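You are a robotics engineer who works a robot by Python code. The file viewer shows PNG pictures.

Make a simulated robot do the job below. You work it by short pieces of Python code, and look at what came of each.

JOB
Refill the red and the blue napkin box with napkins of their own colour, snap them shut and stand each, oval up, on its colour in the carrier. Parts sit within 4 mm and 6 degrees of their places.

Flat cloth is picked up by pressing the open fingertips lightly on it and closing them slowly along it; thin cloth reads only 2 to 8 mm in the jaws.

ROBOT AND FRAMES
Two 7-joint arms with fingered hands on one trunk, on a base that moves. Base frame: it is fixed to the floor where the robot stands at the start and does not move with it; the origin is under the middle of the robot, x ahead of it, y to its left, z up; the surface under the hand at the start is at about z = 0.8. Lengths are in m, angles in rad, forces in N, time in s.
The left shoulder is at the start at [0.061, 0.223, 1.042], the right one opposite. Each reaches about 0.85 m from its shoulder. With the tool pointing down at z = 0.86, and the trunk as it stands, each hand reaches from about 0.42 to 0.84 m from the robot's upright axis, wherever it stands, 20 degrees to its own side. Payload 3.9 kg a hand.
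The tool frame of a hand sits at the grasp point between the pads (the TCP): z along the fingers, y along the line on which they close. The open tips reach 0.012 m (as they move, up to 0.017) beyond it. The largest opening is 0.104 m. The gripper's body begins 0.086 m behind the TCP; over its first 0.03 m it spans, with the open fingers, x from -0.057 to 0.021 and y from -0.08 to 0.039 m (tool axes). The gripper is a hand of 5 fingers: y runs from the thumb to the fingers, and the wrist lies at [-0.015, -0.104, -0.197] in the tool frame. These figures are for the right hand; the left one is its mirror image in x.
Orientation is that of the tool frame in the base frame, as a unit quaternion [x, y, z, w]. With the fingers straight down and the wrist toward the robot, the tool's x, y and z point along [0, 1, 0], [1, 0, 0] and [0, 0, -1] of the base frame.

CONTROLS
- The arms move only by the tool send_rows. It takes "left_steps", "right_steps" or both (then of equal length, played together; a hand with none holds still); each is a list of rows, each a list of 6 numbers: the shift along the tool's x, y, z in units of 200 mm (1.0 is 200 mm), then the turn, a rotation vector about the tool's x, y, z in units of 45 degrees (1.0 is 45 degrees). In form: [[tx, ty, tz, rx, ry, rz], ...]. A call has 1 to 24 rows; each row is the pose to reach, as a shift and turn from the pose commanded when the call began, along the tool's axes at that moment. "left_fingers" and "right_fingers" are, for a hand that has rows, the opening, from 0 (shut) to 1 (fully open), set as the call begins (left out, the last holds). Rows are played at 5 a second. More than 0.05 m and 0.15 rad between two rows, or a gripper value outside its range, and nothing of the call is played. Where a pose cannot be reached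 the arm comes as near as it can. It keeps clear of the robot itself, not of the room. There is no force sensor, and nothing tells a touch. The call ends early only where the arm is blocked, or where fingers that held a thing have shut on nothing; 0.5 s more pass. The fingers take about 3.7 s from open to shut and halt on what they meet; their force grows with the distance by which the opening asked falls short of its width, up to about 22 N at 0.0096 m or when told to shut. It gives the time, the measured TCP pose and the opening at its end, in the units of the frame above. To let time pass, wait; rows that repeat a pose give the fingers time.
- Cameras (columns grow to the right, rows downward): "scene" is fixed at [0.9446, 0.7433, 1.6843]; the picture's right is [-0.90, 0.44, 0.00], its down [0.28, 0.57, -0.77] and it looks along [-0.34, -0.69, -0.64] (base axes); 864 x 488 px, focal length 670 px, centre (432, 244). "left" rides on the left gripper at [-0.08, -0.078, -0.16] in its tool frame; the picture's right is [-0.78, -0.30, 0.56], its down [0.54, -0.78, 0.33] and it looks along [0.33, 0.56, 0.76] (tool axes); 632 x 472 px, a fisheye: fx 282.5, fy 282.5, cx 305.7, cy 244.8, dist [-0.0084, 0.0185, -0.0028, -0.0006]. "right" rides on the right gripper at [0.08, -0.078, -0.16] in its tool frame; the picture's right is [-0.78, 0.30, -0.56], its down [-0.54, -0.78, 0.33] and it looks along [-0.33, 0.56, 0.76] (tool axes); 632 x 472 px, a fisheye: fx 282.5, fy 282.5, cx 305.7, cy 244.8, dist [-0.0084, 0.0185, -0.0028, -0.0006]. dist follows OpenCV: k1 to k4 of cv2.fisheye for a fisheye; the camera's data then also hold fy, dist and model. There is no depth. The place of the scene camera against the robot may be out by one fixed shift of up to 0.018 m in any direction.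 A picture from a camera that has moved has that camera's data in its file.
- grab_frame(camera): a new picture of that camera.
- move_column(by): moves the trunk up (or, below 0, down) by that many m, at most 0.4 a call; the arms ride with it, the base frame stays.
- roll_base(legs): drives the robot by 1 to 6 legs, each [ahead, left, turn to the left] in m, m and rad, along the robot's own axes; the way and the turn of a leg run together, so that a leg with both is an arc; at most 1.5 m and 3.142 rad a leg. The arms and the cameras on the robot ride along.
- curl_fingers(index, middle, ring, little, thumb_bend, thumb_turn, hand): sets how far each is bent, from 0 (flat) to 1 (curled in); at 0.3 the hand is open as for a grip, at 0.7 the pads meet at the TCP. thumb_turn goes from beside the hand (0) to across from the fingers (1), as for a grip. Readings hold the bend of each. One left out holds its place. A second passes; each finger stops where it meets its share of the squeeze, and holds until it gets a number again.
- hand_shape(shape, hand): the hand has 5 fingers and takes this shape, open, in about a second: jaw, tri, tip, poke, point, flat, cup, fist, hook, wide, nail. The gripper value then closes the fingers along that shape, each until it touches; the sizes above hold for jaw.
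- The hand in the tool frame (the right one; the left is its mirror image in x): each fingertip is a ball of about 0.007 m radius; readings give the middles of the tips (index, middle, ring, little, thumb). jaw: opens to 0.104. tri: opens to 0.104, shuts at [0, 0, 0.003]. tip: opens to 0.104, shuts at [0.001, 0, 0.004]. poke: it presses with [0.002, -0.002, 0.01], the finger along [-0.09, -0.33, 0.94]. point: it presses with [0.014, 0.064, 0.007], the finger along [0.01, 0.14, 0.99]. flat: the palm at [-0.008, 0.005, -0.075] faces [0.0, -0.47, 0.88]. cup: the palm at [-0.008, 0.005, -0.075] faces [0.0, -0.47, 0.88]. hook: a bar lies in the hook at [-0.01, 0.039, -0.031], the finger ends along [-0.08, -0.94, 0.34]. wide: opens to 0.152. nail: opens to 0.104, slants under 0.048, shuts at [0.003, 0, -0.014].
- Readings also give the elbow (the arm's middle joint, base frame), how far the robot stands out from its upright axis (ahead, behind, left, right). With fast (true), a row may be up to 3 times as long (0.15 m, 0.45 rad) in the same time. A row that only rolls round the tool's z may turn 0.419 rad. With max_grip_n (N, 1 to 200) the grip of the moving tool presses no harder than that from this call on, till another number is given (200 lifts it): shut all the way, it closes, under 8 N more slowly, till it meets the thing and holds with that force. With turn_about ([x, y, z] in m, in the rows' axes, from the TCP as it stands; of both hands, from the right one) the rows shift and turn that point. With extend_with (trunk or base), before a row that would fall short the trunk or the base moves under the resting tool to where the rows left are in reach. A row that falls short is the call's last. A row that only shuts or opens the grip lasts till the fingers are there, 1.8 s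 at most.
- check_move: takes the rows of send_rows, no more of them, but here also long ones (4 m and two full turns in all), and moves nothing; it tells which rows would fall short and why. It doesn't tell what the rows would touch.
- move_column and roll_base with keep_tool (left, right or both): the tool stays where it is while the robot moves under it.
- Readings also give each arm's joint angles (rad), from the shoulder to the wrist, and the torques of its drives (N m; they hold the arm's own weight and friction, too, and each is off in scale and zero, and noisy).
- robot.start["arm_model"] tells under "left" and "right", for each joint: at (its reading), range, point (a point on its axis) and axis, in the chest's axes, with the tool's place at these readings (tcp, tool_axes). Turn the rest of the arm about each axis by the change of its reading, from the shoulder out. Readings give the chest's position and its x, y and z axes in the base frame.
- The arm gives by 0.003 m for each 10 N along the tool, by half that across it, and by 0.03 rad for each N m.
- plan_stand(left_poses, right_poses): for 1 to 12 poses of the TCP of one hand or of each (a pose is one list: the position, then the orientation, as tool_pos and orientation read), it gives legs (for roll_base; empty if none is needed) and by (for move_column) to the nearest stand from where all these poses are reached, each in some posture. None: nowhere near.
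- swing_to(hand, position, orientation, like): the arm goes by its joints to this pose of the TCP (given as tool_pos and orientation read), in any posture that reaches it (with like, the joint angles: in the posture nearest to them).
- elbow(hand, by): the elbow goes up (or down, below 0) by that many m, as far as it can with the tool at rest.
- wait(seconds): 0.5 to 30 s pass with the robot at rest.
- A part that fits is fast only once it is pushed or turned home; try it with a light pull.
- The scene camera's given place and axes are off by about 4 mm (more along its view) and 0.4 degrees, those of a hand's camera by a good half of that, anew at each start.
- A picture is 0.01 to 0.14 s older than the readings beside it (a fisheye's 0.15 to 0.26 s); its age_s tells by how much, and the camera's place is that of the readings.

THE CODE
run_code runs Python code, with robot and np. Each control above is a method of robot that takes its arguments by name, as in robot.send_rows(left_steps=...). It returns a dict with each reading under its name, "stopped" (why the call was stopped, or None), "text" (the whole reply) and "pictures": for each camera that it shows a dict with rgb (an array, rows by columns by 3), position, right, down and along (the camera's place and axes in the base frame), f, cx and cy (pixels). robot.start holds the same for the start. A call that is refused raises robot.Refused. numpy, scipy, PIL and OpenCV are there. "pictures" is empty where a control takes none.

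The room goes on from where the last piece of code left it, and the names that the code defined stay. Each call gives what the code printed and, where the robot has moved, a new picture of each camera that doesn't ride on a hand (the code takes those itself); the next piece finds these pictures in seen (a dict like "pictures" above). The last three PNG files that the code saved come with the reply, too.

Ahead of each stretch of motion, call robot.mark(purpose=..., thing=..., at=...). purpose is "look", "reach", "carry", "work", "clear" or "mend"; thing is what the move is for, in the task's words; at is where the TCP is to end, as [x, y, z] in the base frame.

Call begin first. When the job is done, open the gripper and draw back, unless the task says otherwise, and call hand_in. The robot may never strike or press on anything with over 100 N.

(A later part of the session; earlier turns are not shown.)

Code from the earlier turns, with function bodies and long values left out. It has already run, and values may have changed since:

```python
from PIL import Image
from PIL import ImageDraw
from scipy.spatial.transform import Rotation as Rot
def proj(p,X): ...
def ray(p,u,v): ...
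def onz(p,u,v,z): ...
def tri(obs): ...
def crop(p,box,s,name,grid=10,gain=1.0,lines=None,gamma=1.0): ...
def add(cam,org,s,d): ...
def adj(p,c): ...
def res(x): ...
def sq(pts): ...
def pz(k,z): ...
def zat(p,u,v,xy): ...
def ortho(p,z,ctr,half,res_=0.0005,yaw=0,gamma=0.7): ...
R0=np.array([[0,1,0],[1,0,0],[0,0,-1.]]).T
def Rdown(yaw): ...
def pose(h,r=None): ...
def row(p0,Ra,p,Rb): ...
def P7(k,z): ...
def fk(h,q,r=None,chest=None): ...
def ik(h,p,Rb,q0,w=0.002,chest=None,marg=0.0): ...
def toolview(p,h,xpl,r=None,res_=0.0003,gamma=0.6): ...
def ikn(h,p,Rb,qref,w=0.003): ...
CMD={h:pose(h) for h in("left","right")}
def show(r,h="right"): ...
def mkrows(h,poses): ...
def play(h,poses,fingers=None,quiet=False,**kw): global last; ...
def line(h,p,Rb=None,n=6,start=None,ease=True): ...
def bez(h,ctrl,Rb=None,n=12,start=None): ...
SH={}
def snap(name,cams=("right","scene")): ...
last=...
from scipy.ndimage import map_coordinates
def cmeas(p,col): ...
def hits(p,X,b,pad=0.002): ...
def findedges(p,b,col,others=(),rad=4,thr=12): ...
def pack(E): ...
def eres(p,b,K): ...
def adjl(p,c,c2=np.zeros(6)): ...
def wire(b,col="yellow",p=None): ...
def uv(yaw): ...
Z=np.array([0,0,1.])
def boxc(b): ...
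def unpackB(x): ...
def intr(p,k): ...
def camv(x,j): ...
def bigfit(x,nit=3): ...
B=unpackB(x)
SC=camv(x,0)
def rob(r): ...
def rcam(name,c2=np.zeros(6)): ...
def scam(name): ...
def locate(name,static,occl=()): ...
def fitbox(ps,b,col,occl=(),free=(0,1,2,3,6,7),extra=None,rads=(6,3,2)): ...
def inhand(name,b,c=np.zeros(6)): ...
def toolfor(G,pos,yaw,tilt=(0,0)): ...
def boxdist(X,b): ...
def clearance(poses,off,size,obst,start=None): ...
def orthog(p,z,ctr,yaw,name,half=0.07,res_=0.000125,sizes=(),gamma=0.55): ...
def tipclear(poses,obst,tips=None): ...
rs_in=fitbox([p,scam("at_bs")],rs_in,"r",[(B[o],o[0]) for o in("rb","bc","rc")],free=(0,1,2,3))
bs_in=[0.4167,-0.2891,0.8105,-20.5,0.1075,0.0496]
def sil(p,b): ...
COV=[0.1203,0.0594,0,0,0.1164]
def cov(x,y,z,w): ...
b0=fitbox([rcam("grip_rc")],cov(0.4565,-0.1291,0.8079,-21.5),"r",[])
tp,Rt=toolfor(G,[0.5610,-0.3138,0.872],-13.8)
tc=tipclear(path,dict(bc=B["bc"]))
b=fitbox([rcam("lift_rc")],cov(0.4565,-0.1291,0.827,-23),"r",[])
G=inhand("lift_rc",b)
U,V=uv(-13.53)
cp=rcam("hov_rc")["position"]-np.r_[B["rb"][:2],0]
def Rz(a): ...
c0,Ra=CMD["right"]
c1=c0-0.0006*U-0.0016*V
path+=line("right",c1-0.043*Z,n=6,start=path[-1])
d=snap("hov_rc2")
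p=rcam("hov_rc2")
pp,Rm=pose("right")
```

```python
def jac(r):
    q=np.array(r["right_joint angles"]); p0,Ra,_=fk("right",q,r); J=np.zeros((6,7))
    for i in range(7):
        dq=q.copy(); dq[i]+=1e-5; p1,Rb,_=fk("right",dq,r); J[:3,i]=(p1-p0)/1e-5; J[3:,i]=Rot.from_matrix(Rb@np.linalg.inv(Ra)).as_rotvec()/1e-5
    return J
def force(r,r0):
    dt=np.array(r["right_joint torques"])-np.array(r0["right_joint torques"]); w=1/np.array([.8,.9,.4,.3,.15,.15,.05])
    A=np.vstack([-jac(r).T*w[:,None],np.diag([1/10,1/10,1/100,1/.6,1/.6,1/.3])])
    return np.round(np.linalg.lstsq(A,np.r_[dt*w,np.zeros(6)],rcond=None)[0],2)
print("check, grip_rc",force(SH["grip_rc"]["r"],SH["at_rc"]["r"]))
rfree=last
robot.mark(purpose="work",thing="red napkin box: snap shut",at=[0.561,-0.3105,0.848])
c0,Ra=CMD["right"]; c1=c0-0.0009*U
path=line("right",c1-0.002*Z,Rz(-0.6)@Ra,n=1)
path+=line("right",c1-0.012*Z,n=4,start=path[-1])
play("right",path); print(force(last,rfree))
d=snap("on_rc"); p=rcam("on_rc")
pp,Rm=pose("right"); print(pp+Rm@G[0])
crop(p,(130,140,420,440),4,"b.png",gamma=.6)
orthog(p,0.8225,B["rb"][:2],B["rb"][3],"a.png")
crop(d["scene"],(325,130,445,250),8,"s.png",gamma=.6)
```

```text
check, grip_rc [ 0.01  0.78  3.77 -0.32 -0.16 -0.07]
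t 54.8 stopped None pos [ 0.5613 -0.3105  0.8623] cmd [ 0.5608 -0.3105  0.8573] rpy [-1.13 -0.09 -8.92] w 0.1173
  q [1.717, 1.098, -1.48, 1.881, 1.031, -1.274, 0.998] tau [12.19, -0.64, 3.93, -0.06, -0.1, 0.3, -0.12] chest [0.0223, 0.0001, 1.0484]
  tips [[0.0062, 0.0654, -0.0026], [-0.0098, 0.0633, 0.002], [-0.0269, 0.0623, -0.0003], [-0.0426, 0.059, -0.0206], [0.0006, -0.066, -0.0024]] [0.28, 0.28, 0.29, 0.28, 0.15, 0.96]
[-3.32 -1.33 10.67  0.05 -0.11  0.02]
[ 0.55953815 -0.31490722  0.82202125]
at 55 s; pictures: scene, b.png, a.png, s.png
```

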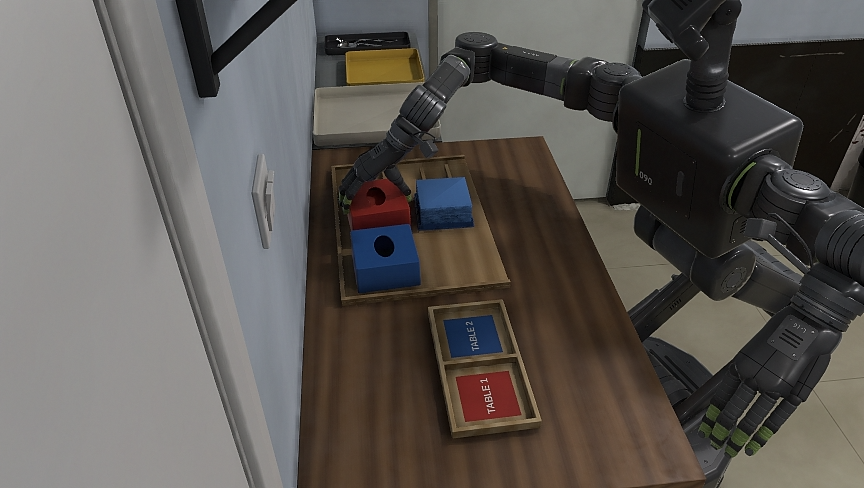

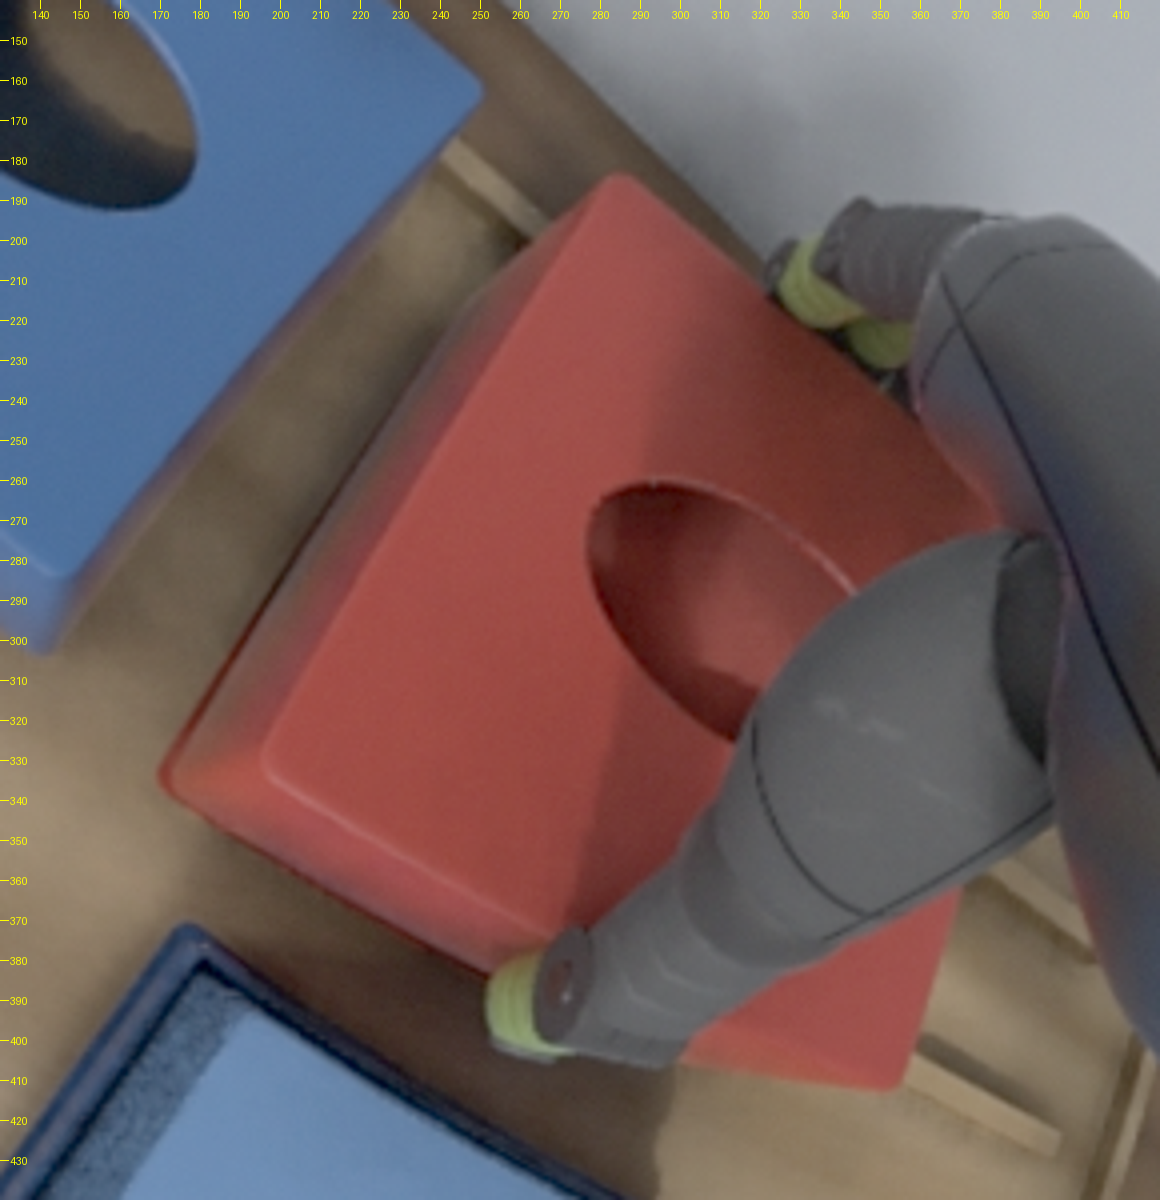

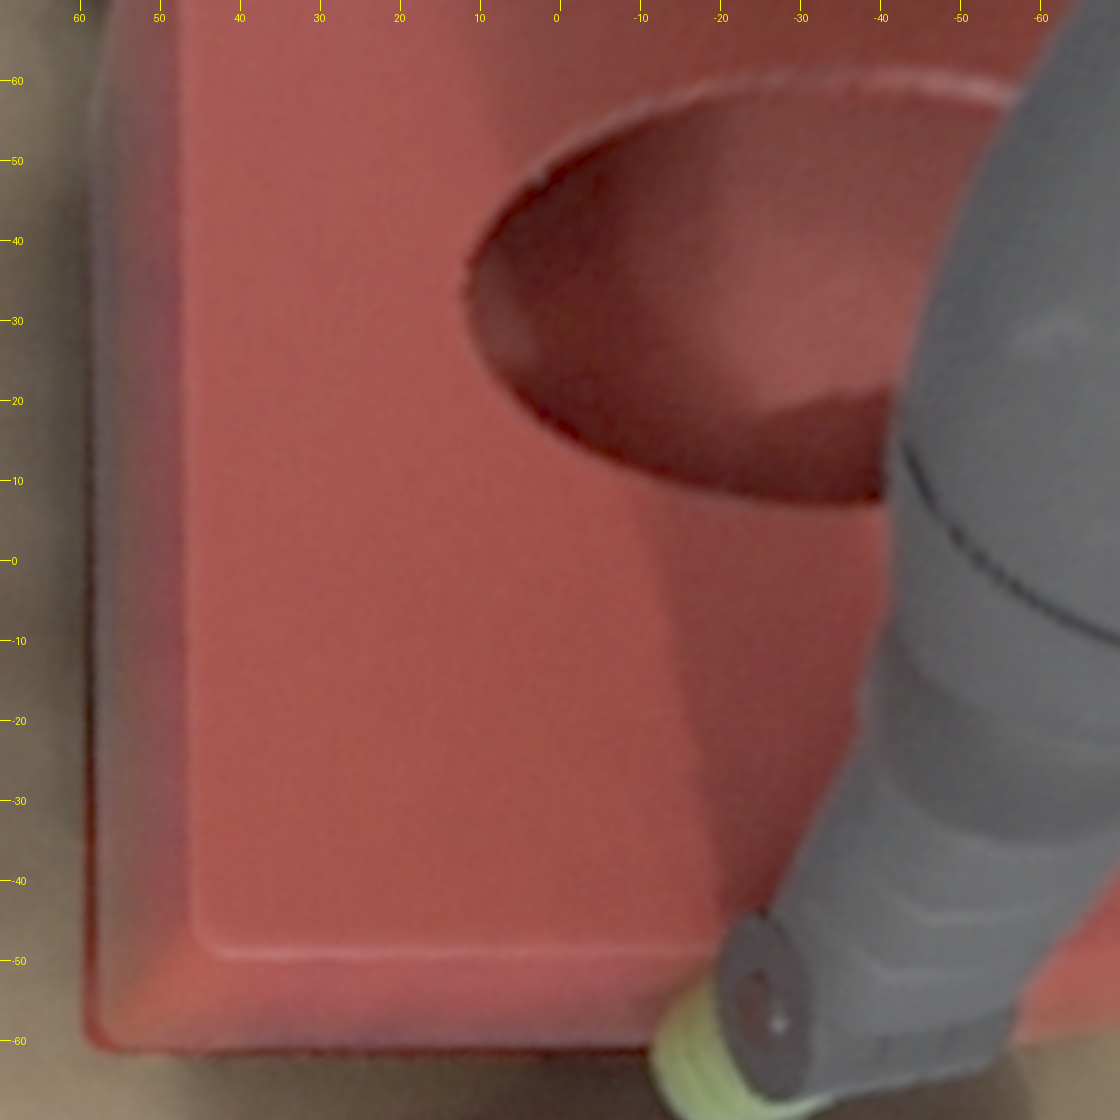

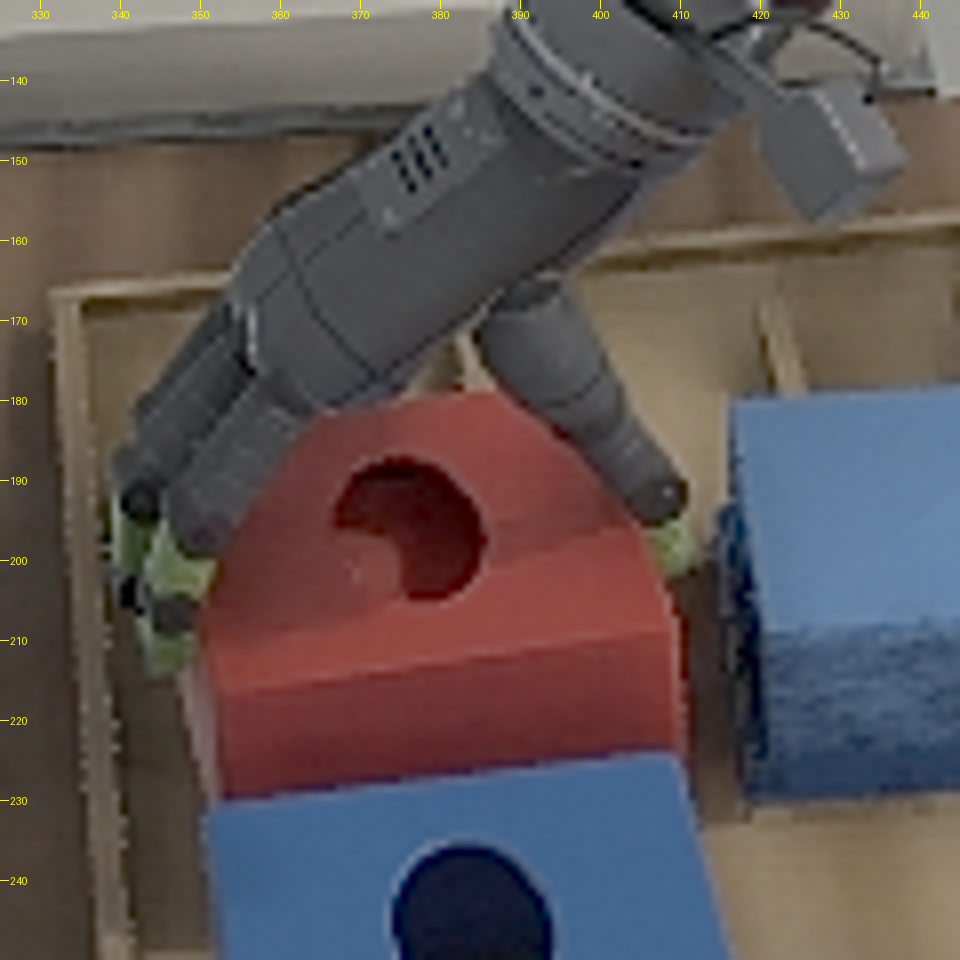

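```python
play("right",line("right",CMD["right"][0]-0.006*Z,n=3,ease=False),max_grip_n=22); print(force(last,rfree))
d=snap("on_rc2"); p=rcam("on_rc2")
pp,Rm=pose("right"); print(pp+Rm@G[0])
crop(p,(130,140,420,440),4,"b.png",gamma=.6)
orthog(p,0.8225,B["rb"][:2],B["rb"][3],"a.png")
crop(d["scene"],(325,130,445,250),8,"s.png",gamma=.6)
```

```text
t 55.6 stopped None pos [ 0.5629 -0.3103  0.8602] cmd [ 0.5608 -0.3105  0.8513] rpy [-1.07  0.16 -8.76] w 0.117
  q [1.714, 1.093, -1.478, 1.873, 1.035, -1.272, 0.993] tau [7.0, -1.66, 1.17, 0.43, 0.61, 0.1, -0.24] chest [0.022, 0.0014, 1.0492]
  tips [[0.0062, 0.0654, -0.0026], [-0.0114, 0.0636, 0.003], [-0.028, 0.0619, -0.0008], [-0.0434, 0.058, -0.0202], [0.0006, -0.066, -0.0024]] [0.28, 0.28, 0.28, 0.28, 0.15, 0.97]
[-3.81 -2.99 18.84  0.15 -0.09 -0.05]
[ 0.56098324 -0.31464225  0.81992127]
at 56 s; pictures: scene, b.png, a.png, s.png
```

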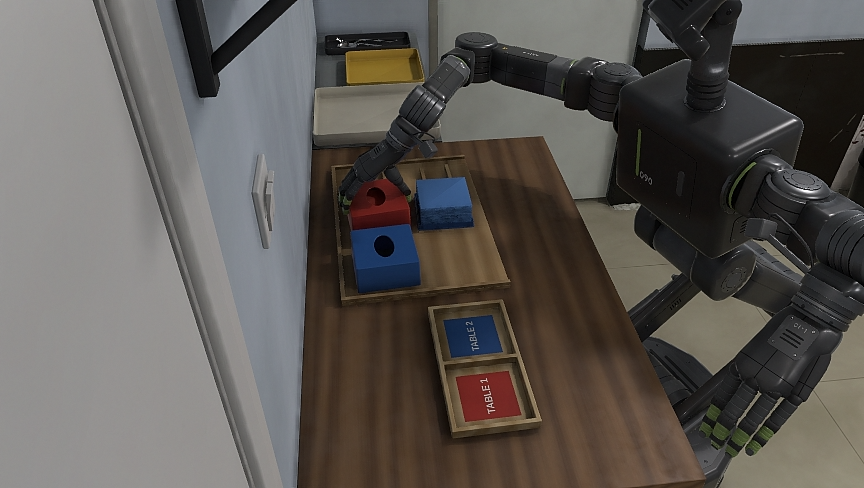

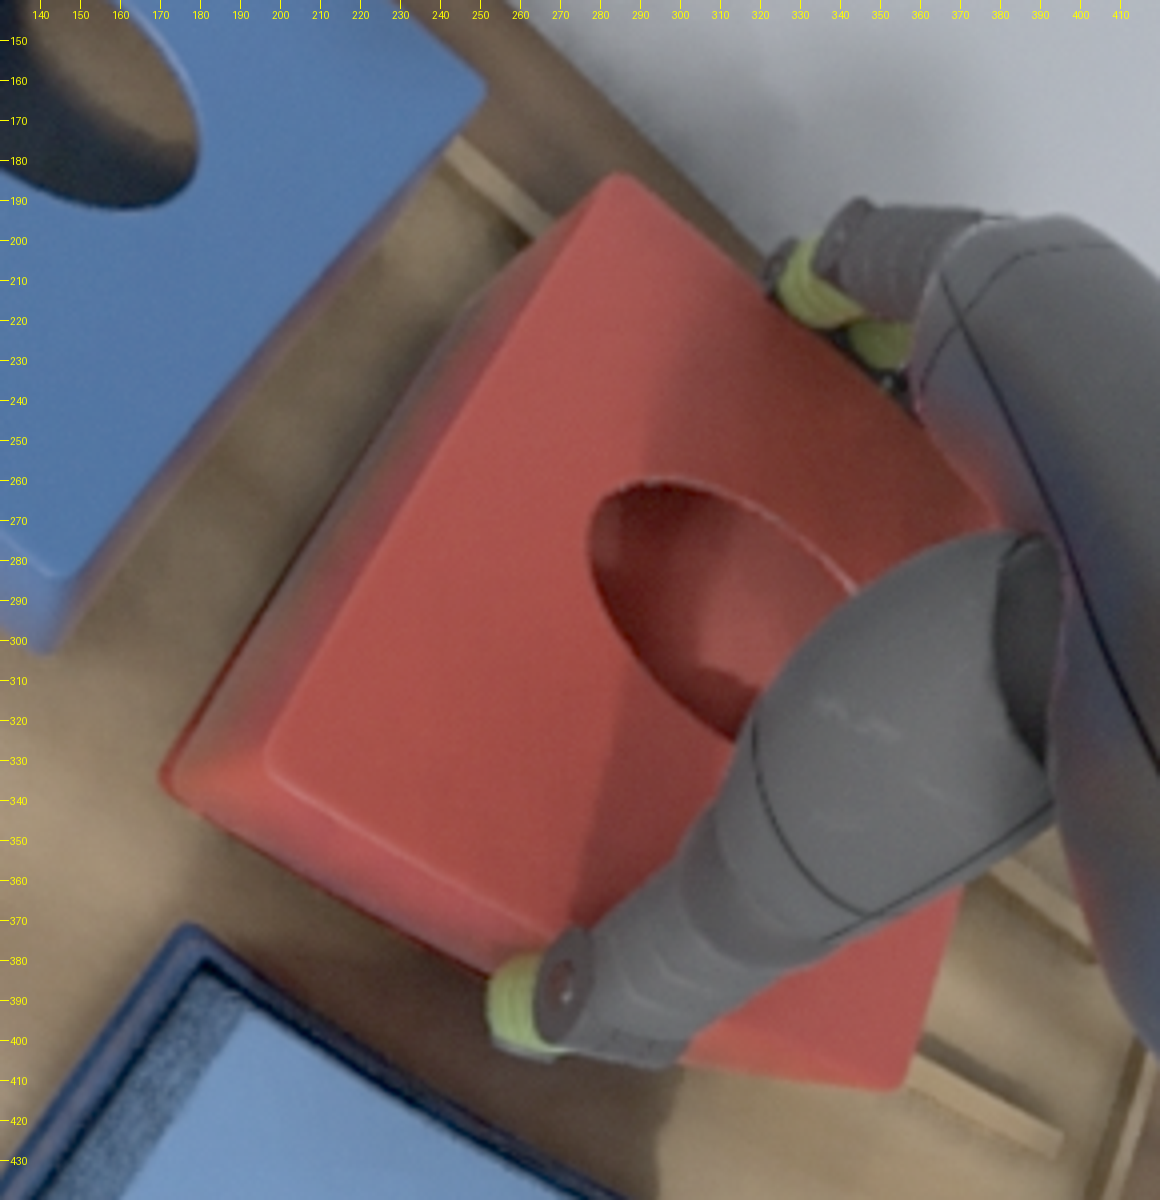

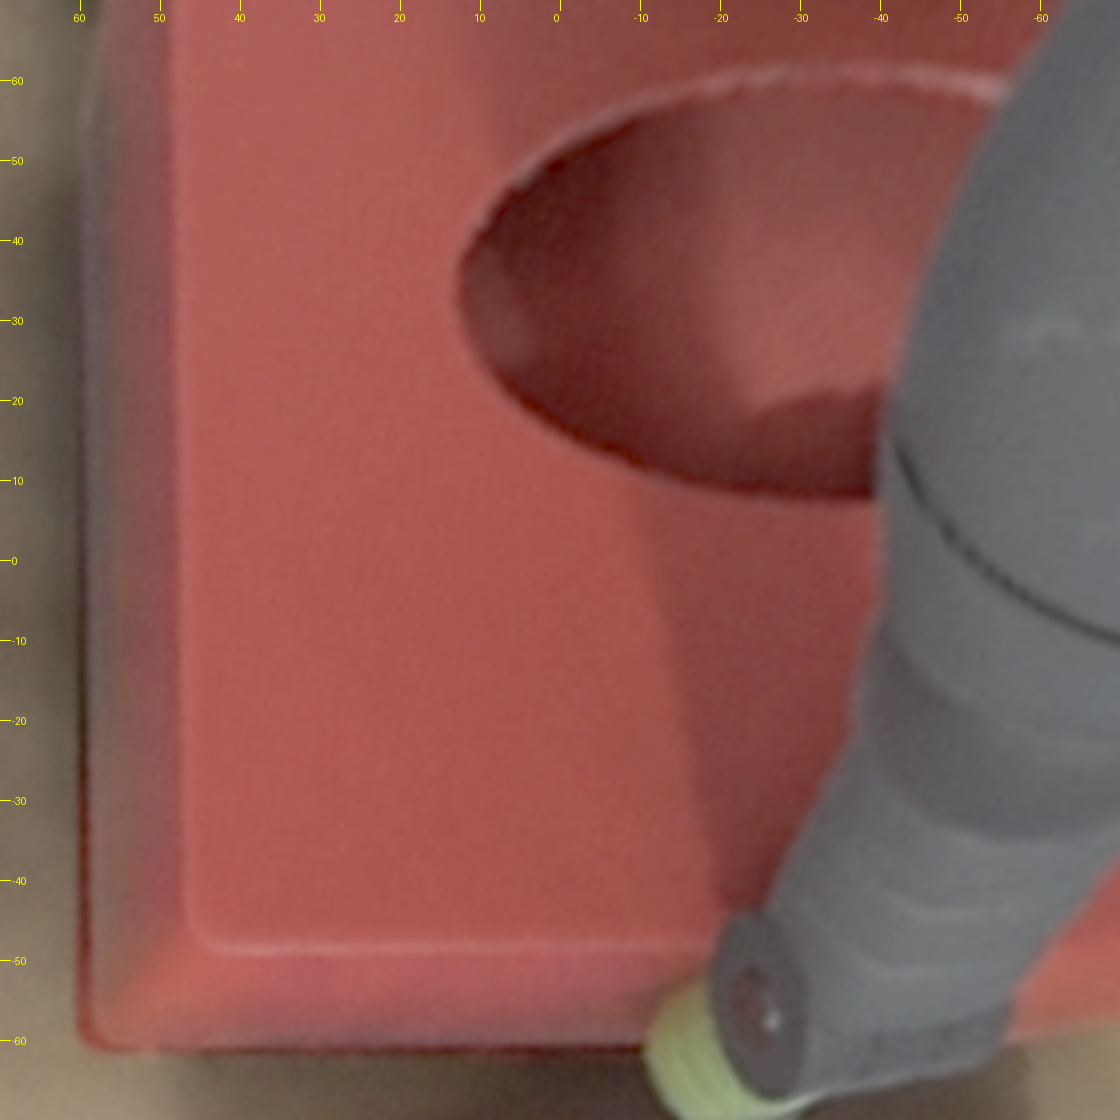

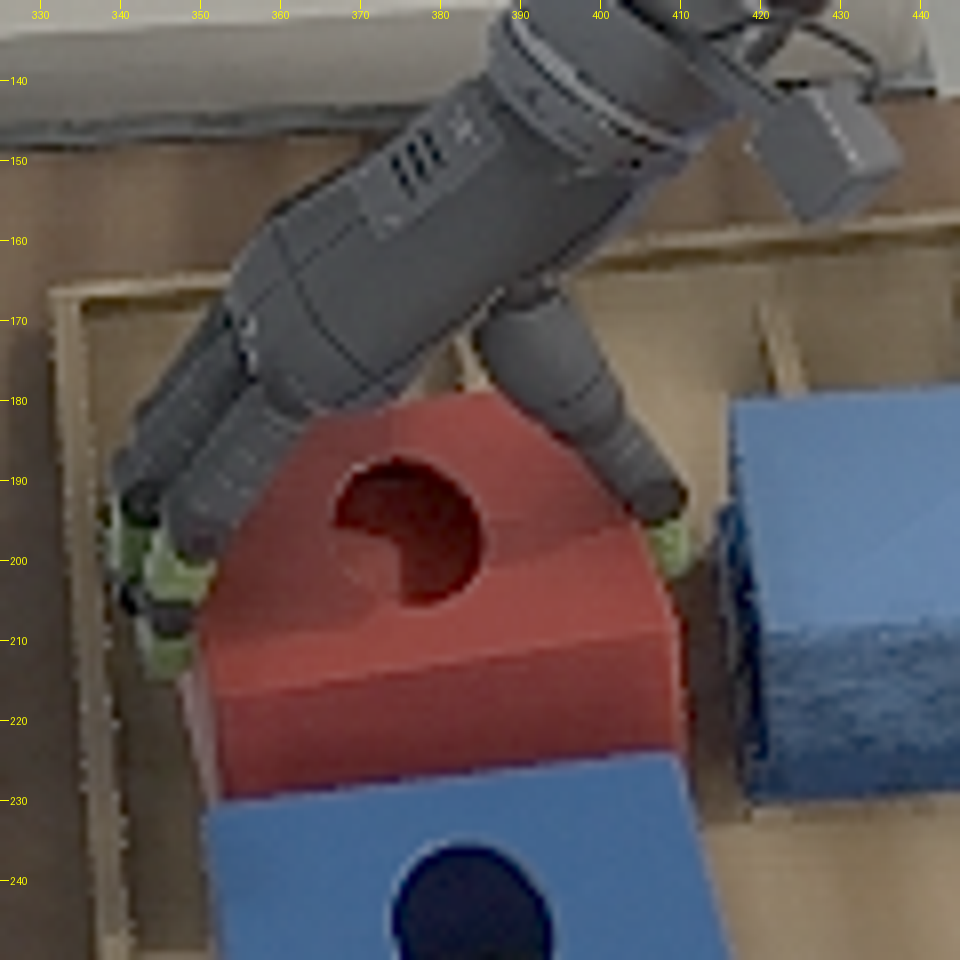

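```python
c0=CMD["right"][0]
robot.mark(purpose="work",thing="red napkin box: light pull to check the snap",at=[c0[0],c0[1],0.876])
play("right",line("right",[c0[0],c0[1],0.876],n=5)); print(force(last,rfree))
d=snap("pull_rc"); p=rcam("pull_rc")
pp,Rm=pose("right"); print(pp+Rm@G[0])
crop(p,(130,140,420,440),4,"b.png",gamma=.6)
orthog(p,0.8225,B["rb"][:2],B["rb"][3],"a.png")
crop(d["scene"],(325,130,445,250),8,"s.png",gamma=.6)
```

```text
t 56.9 stopped None pos [ 0.5623 -0.311   0.874 ] cmd [ 0.5608 -0.3105  0.876 ] rpy [-1.13 -0.09 -8.92] w 0.1164
  q [1.775, 1.098, -1.503, 1.883, 1.063, -1.29, 0.991] tau [18.97, -0.89, 6.64, -0.31, -0.63, 0.46, -0.16] chest [0.0224, 0.0013, 1.0484]
  tips [[0.0057, 0.0648, -0.003], [-0.0114, 0.0636, 0.003], [-0.028, 0.0619, -0.0008], [-0.0434, 0.058, -0.0202], [0.0006, -0.066, -0.0024]] [0.28, 0.28, 0.29, 0.29, 0.16, 0.96]
[-3.35 -0.85  0.89  0.17 -0.6   0.04]
[ 0.56053815 -0.31540722  0.83372125]
at 57 s; pictures: scene, b.png, a.png, s.png
```

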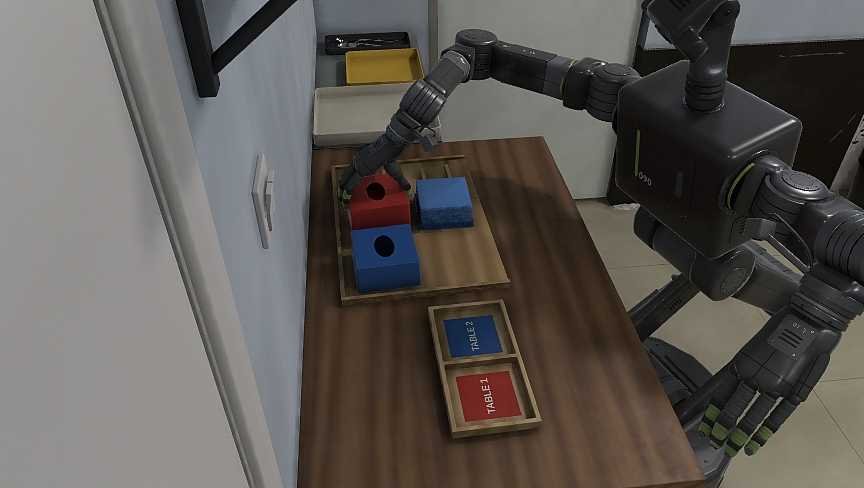

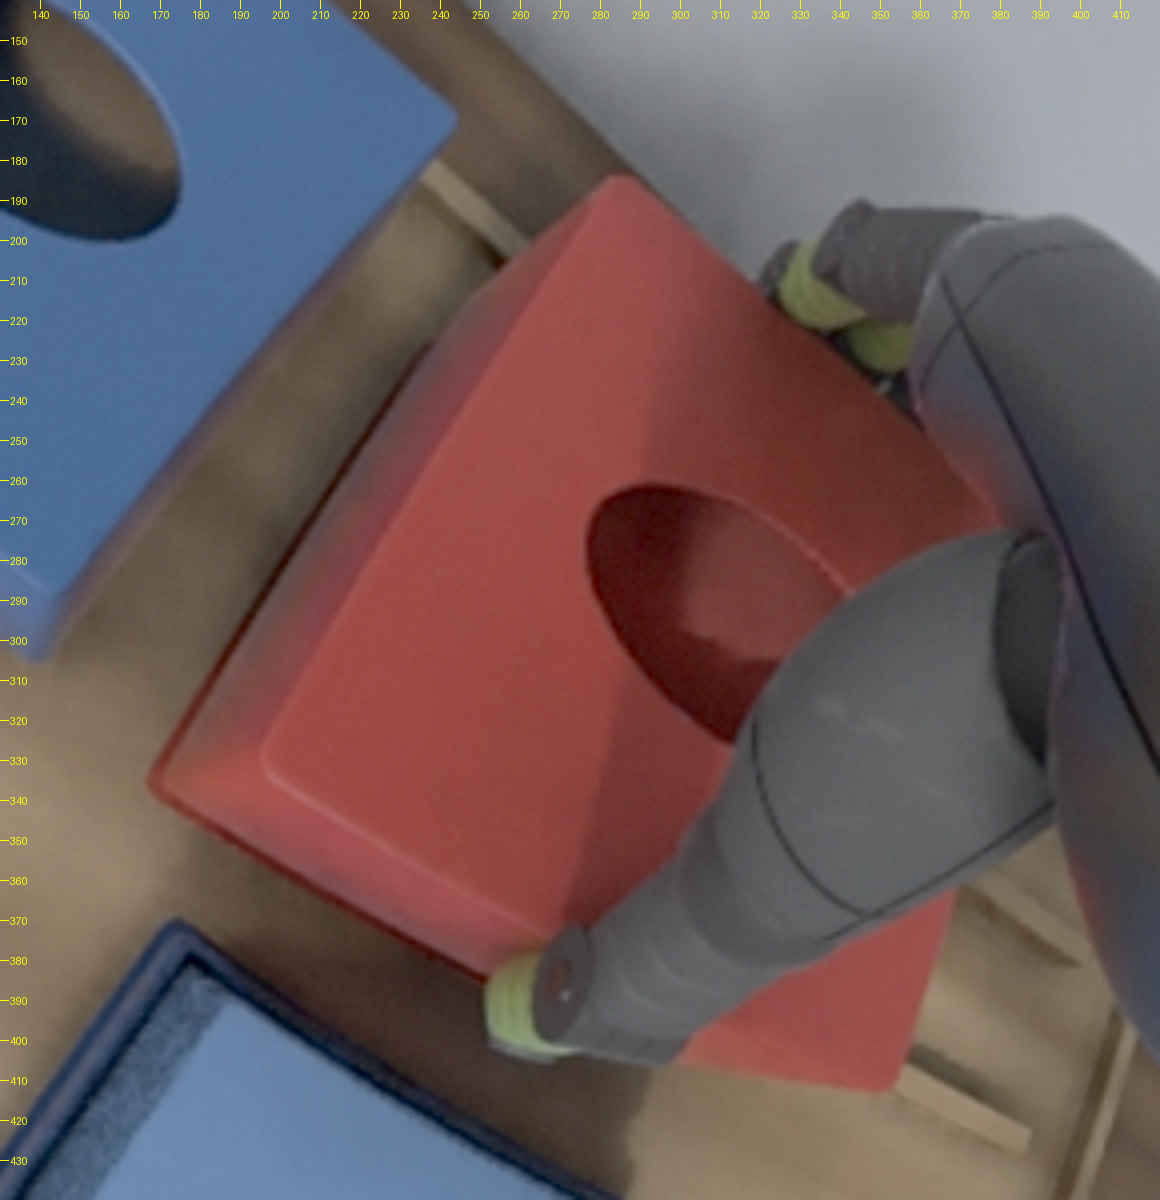

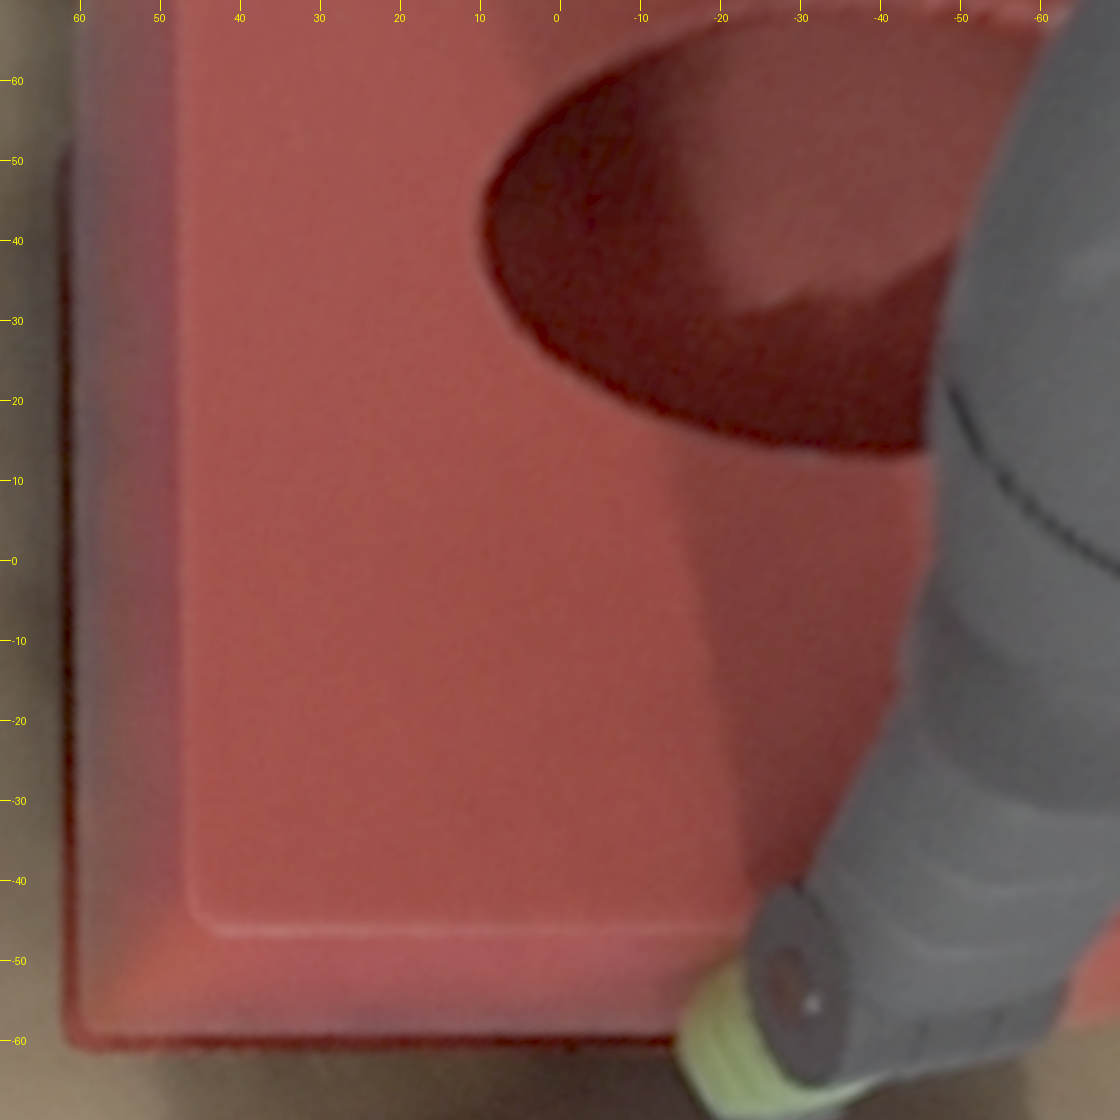

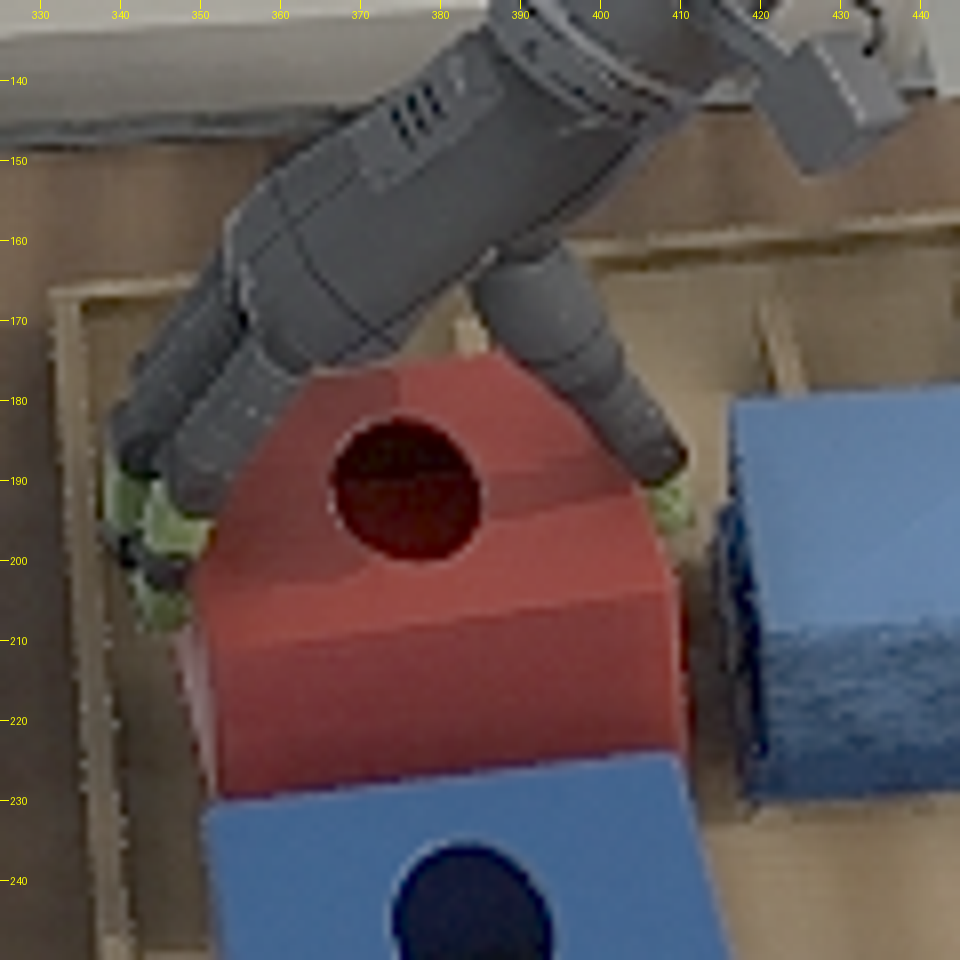

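```python
p=rcam("rel_rs")
bcx=fitbox([p],cov(*B["bc"][:4]),"b",[],free=(0,1,2,3))
def ortho_l(p,z,ctr,yaw,name,gain=1.0,**k):
    q=dict(p); q["rgb"]=np.clip(p["rgb"].astype(float)*gain,0,255).astype(np.uint8); orthog(q,z,ctr,yaw,name,**k)
ortho_l(p,0.8079,bcx[:2],bcx[3],"a.png",gain=1.8)
ortho_l(p,0.8673,bcx[:2],bcx[3],"b.png",gain=1.5)
ortho_l(rcam("grip_rc"),0.8079,b0[:2],b0[3],"c.png",gain=1.3,gamma=0.9)
cp=p["position"]-np.r_[bcx[:2],0]; U2,V2=uv(bcx[3]); print(cp@U2,cp@V2,cp[2])
```

```text
box [  0.6059  -0.175    0.8082 -15.3696   0.1203   0.0594   0.       0.       0.1164] n [112] rms [0.24] sd [0.0002 0.0001 0.0002 0.1443]
-0.08428184053289625 -0.06711553601564776 1.0098382824271857
at 57 s; pictures: a.png, b.png, c.png
```

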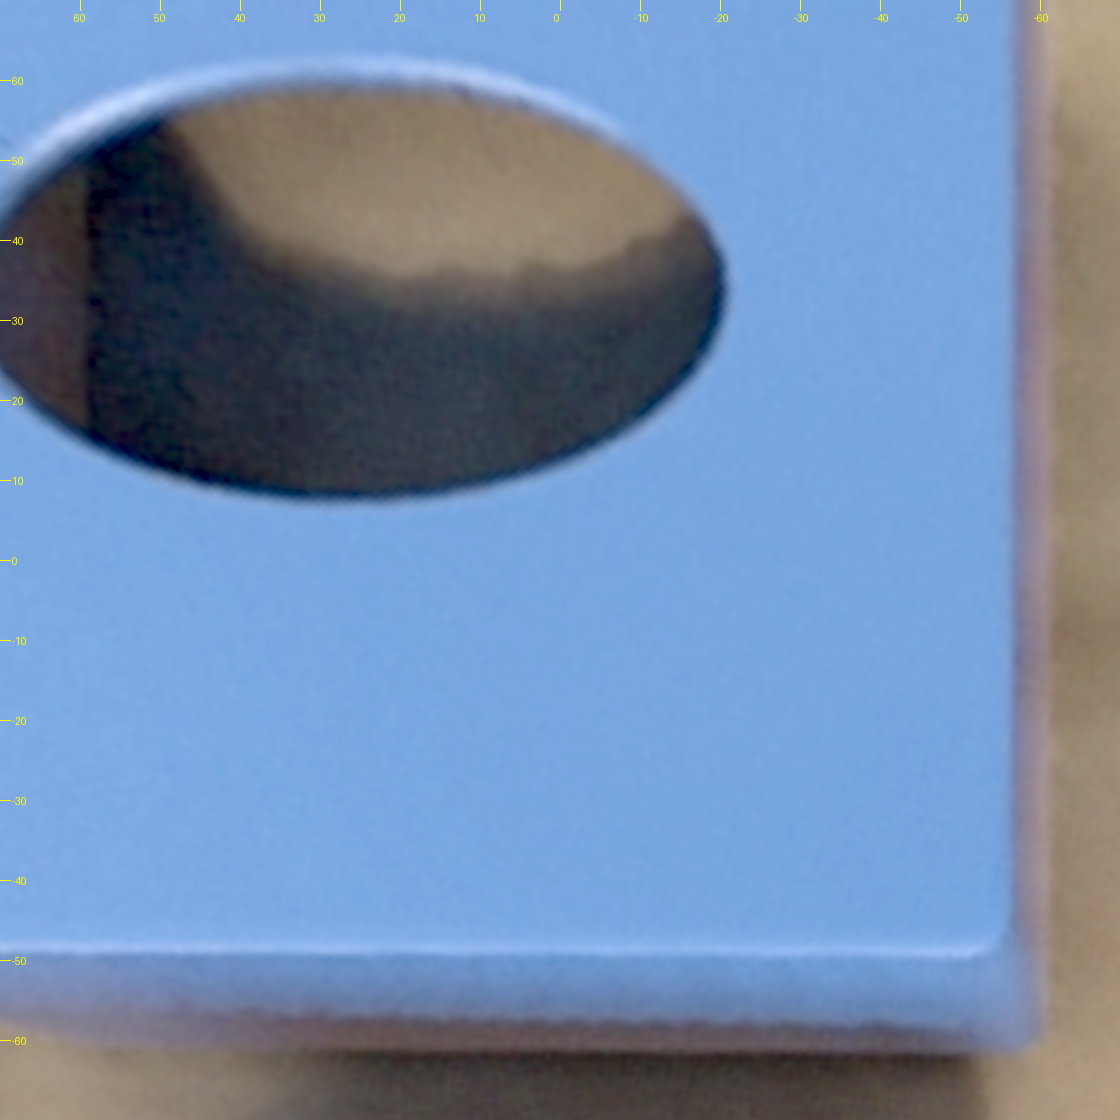

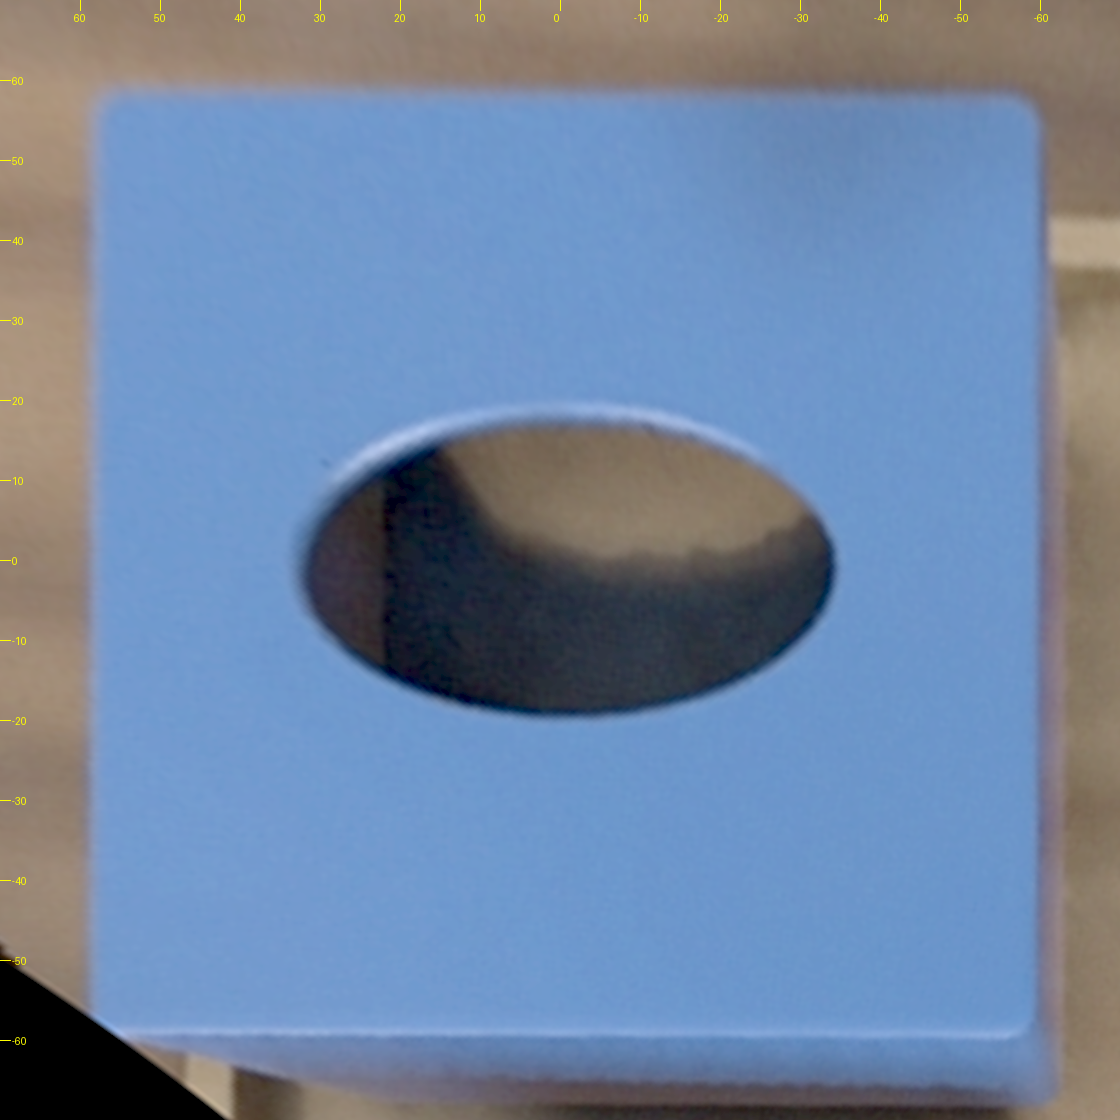

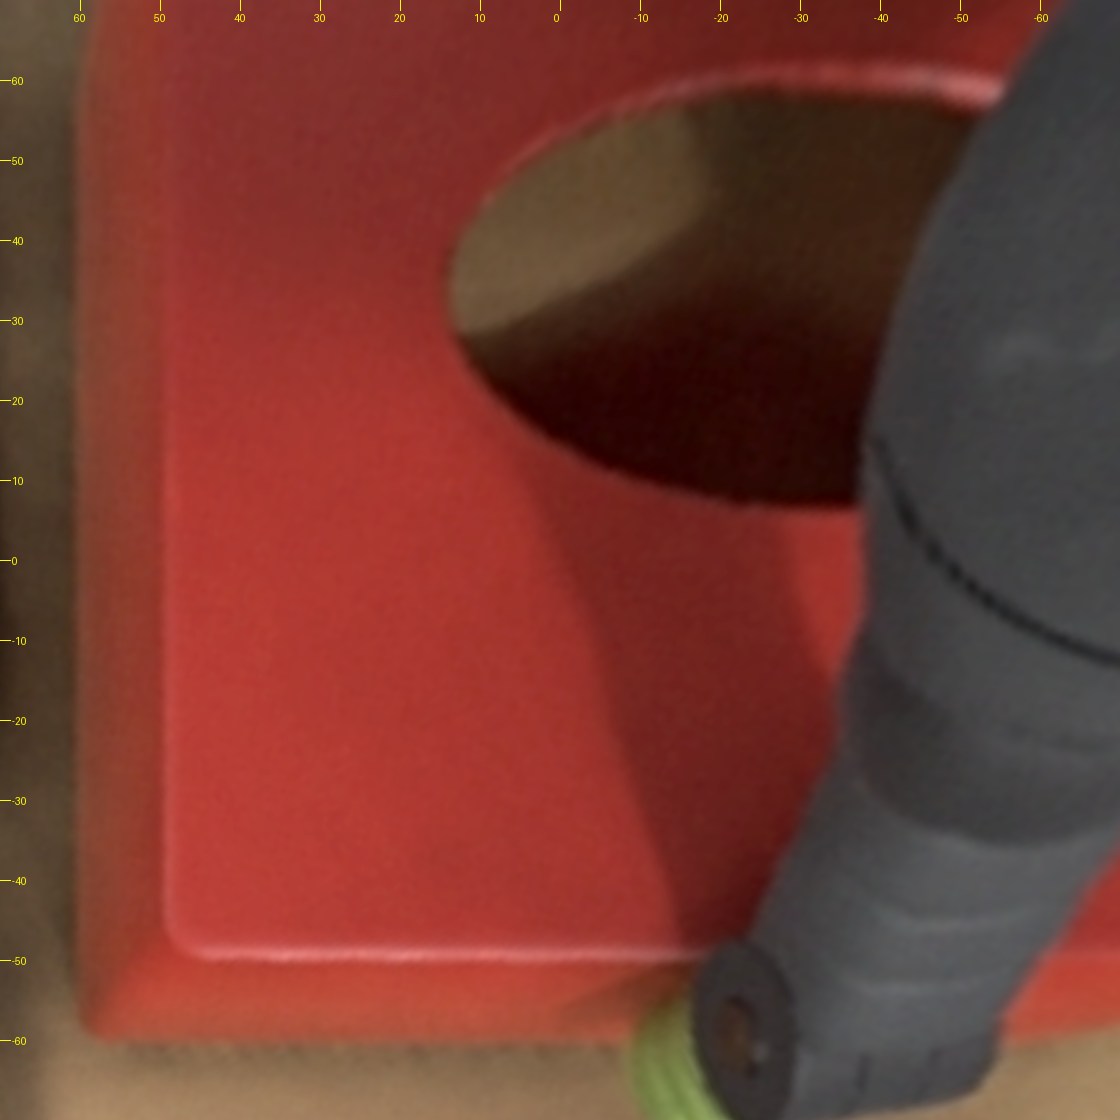

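```python
def prof(p,z,ctr,yaw,side,span,rng_=(0.040,0.068)):
    U,V=uv(yaw); s=np.arange(*rng_,0.0001); t=np.linspace(*span,40)
    n,tt={"L":(V,U),"N":(-U,V),"R":(-V,U),"F":(U,V)}[side]
    X=np.r_[ctr[:2],z]+s[:,None,None]*n+t[None,:,None]*tt
    q=proj(p,X.reshape(-1,3))-0.5
    return s,np.stack([map_coordinates(p["rgb"][...,k].astype(float),[q[:,1],q[:,0]],order=3).reshape(len(s),-1).mean(1) for k in range(3)],1)
def plotp(items,name,W=700,H=190):
    im=Image.new("RGB",(W*2,H*((len(items)+1)//2)),"white"); d=ImageDraw.Draw(im)
    for i,(lab,(s,pr)) in enumerate(items):
        x0=(i%2)*W; y0=(i//2)*H; X=x0+(s-s[0])/(s[-1]-s[0])*(W-20)+10; m=pr.max()*1.1
        for k in range(int(np.ceil(s[0]*1000)),int(s[-1]*1000)+1):
            x=np.interp(k/1000,s,X); d.line([(x,y0+12),(x,y0+H-14)],fill=(200,200,200)); d.text((x-6,y0+H-13),str(k),fill="black")
        for k,c_ in enumerate(("red","green","blue")): d.line(list(zip(X,y0+H-14-pr[:,k]/m*(H-26))),fill=c_,width=2)
        d.text((x0+12,y0+1),lab,fill="black")
    im.save(name)
it=[]
for nm,z,ctr,yaw in(("grip_rc",.8079,b0,b0[3]),("rel_rs",.8225,B["rb"],B["rb"][3]),("hov_rc2",.8225,B["rb"],B["rb"][3]),("on_rc",.8225,B["rb"],B["rb"][3]),("on_rc2",.8225,B["rb"],B["rb"][3]),("pull_rc",.8225,B["rb"],B["rb"][3])):
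    p=rcam(nm); U2,V2=uv(yaw); cp=p["position"]-np.r_[ctr[:2],0]
    print(nm,np.round([cp@U2*1000,cp@V2*1000,cp[2]*1000],1))
    it+=[(nm+" L",prof(p,z,ctr,yaw,"L",(-0.03,0.0))),(nm+" N",prof(p,z,ctr,yaw,"N",(0.01,0.04)))]
plotp(it,"a.png")
```

```text
grip_rc [ -78.7   79.  1004.8]
rel_rs [ -74.    82.3 1009.8]
hov_rc2 [ -80.1   77.3 1027. ]
on_rc [ -80.6   76.9 1018.7]
on_rc2 [ -79.9   77.7 1019.1]
pull_rc [ -80.7   79.4 1032.4]
at 57 s; pictures: a.png
```

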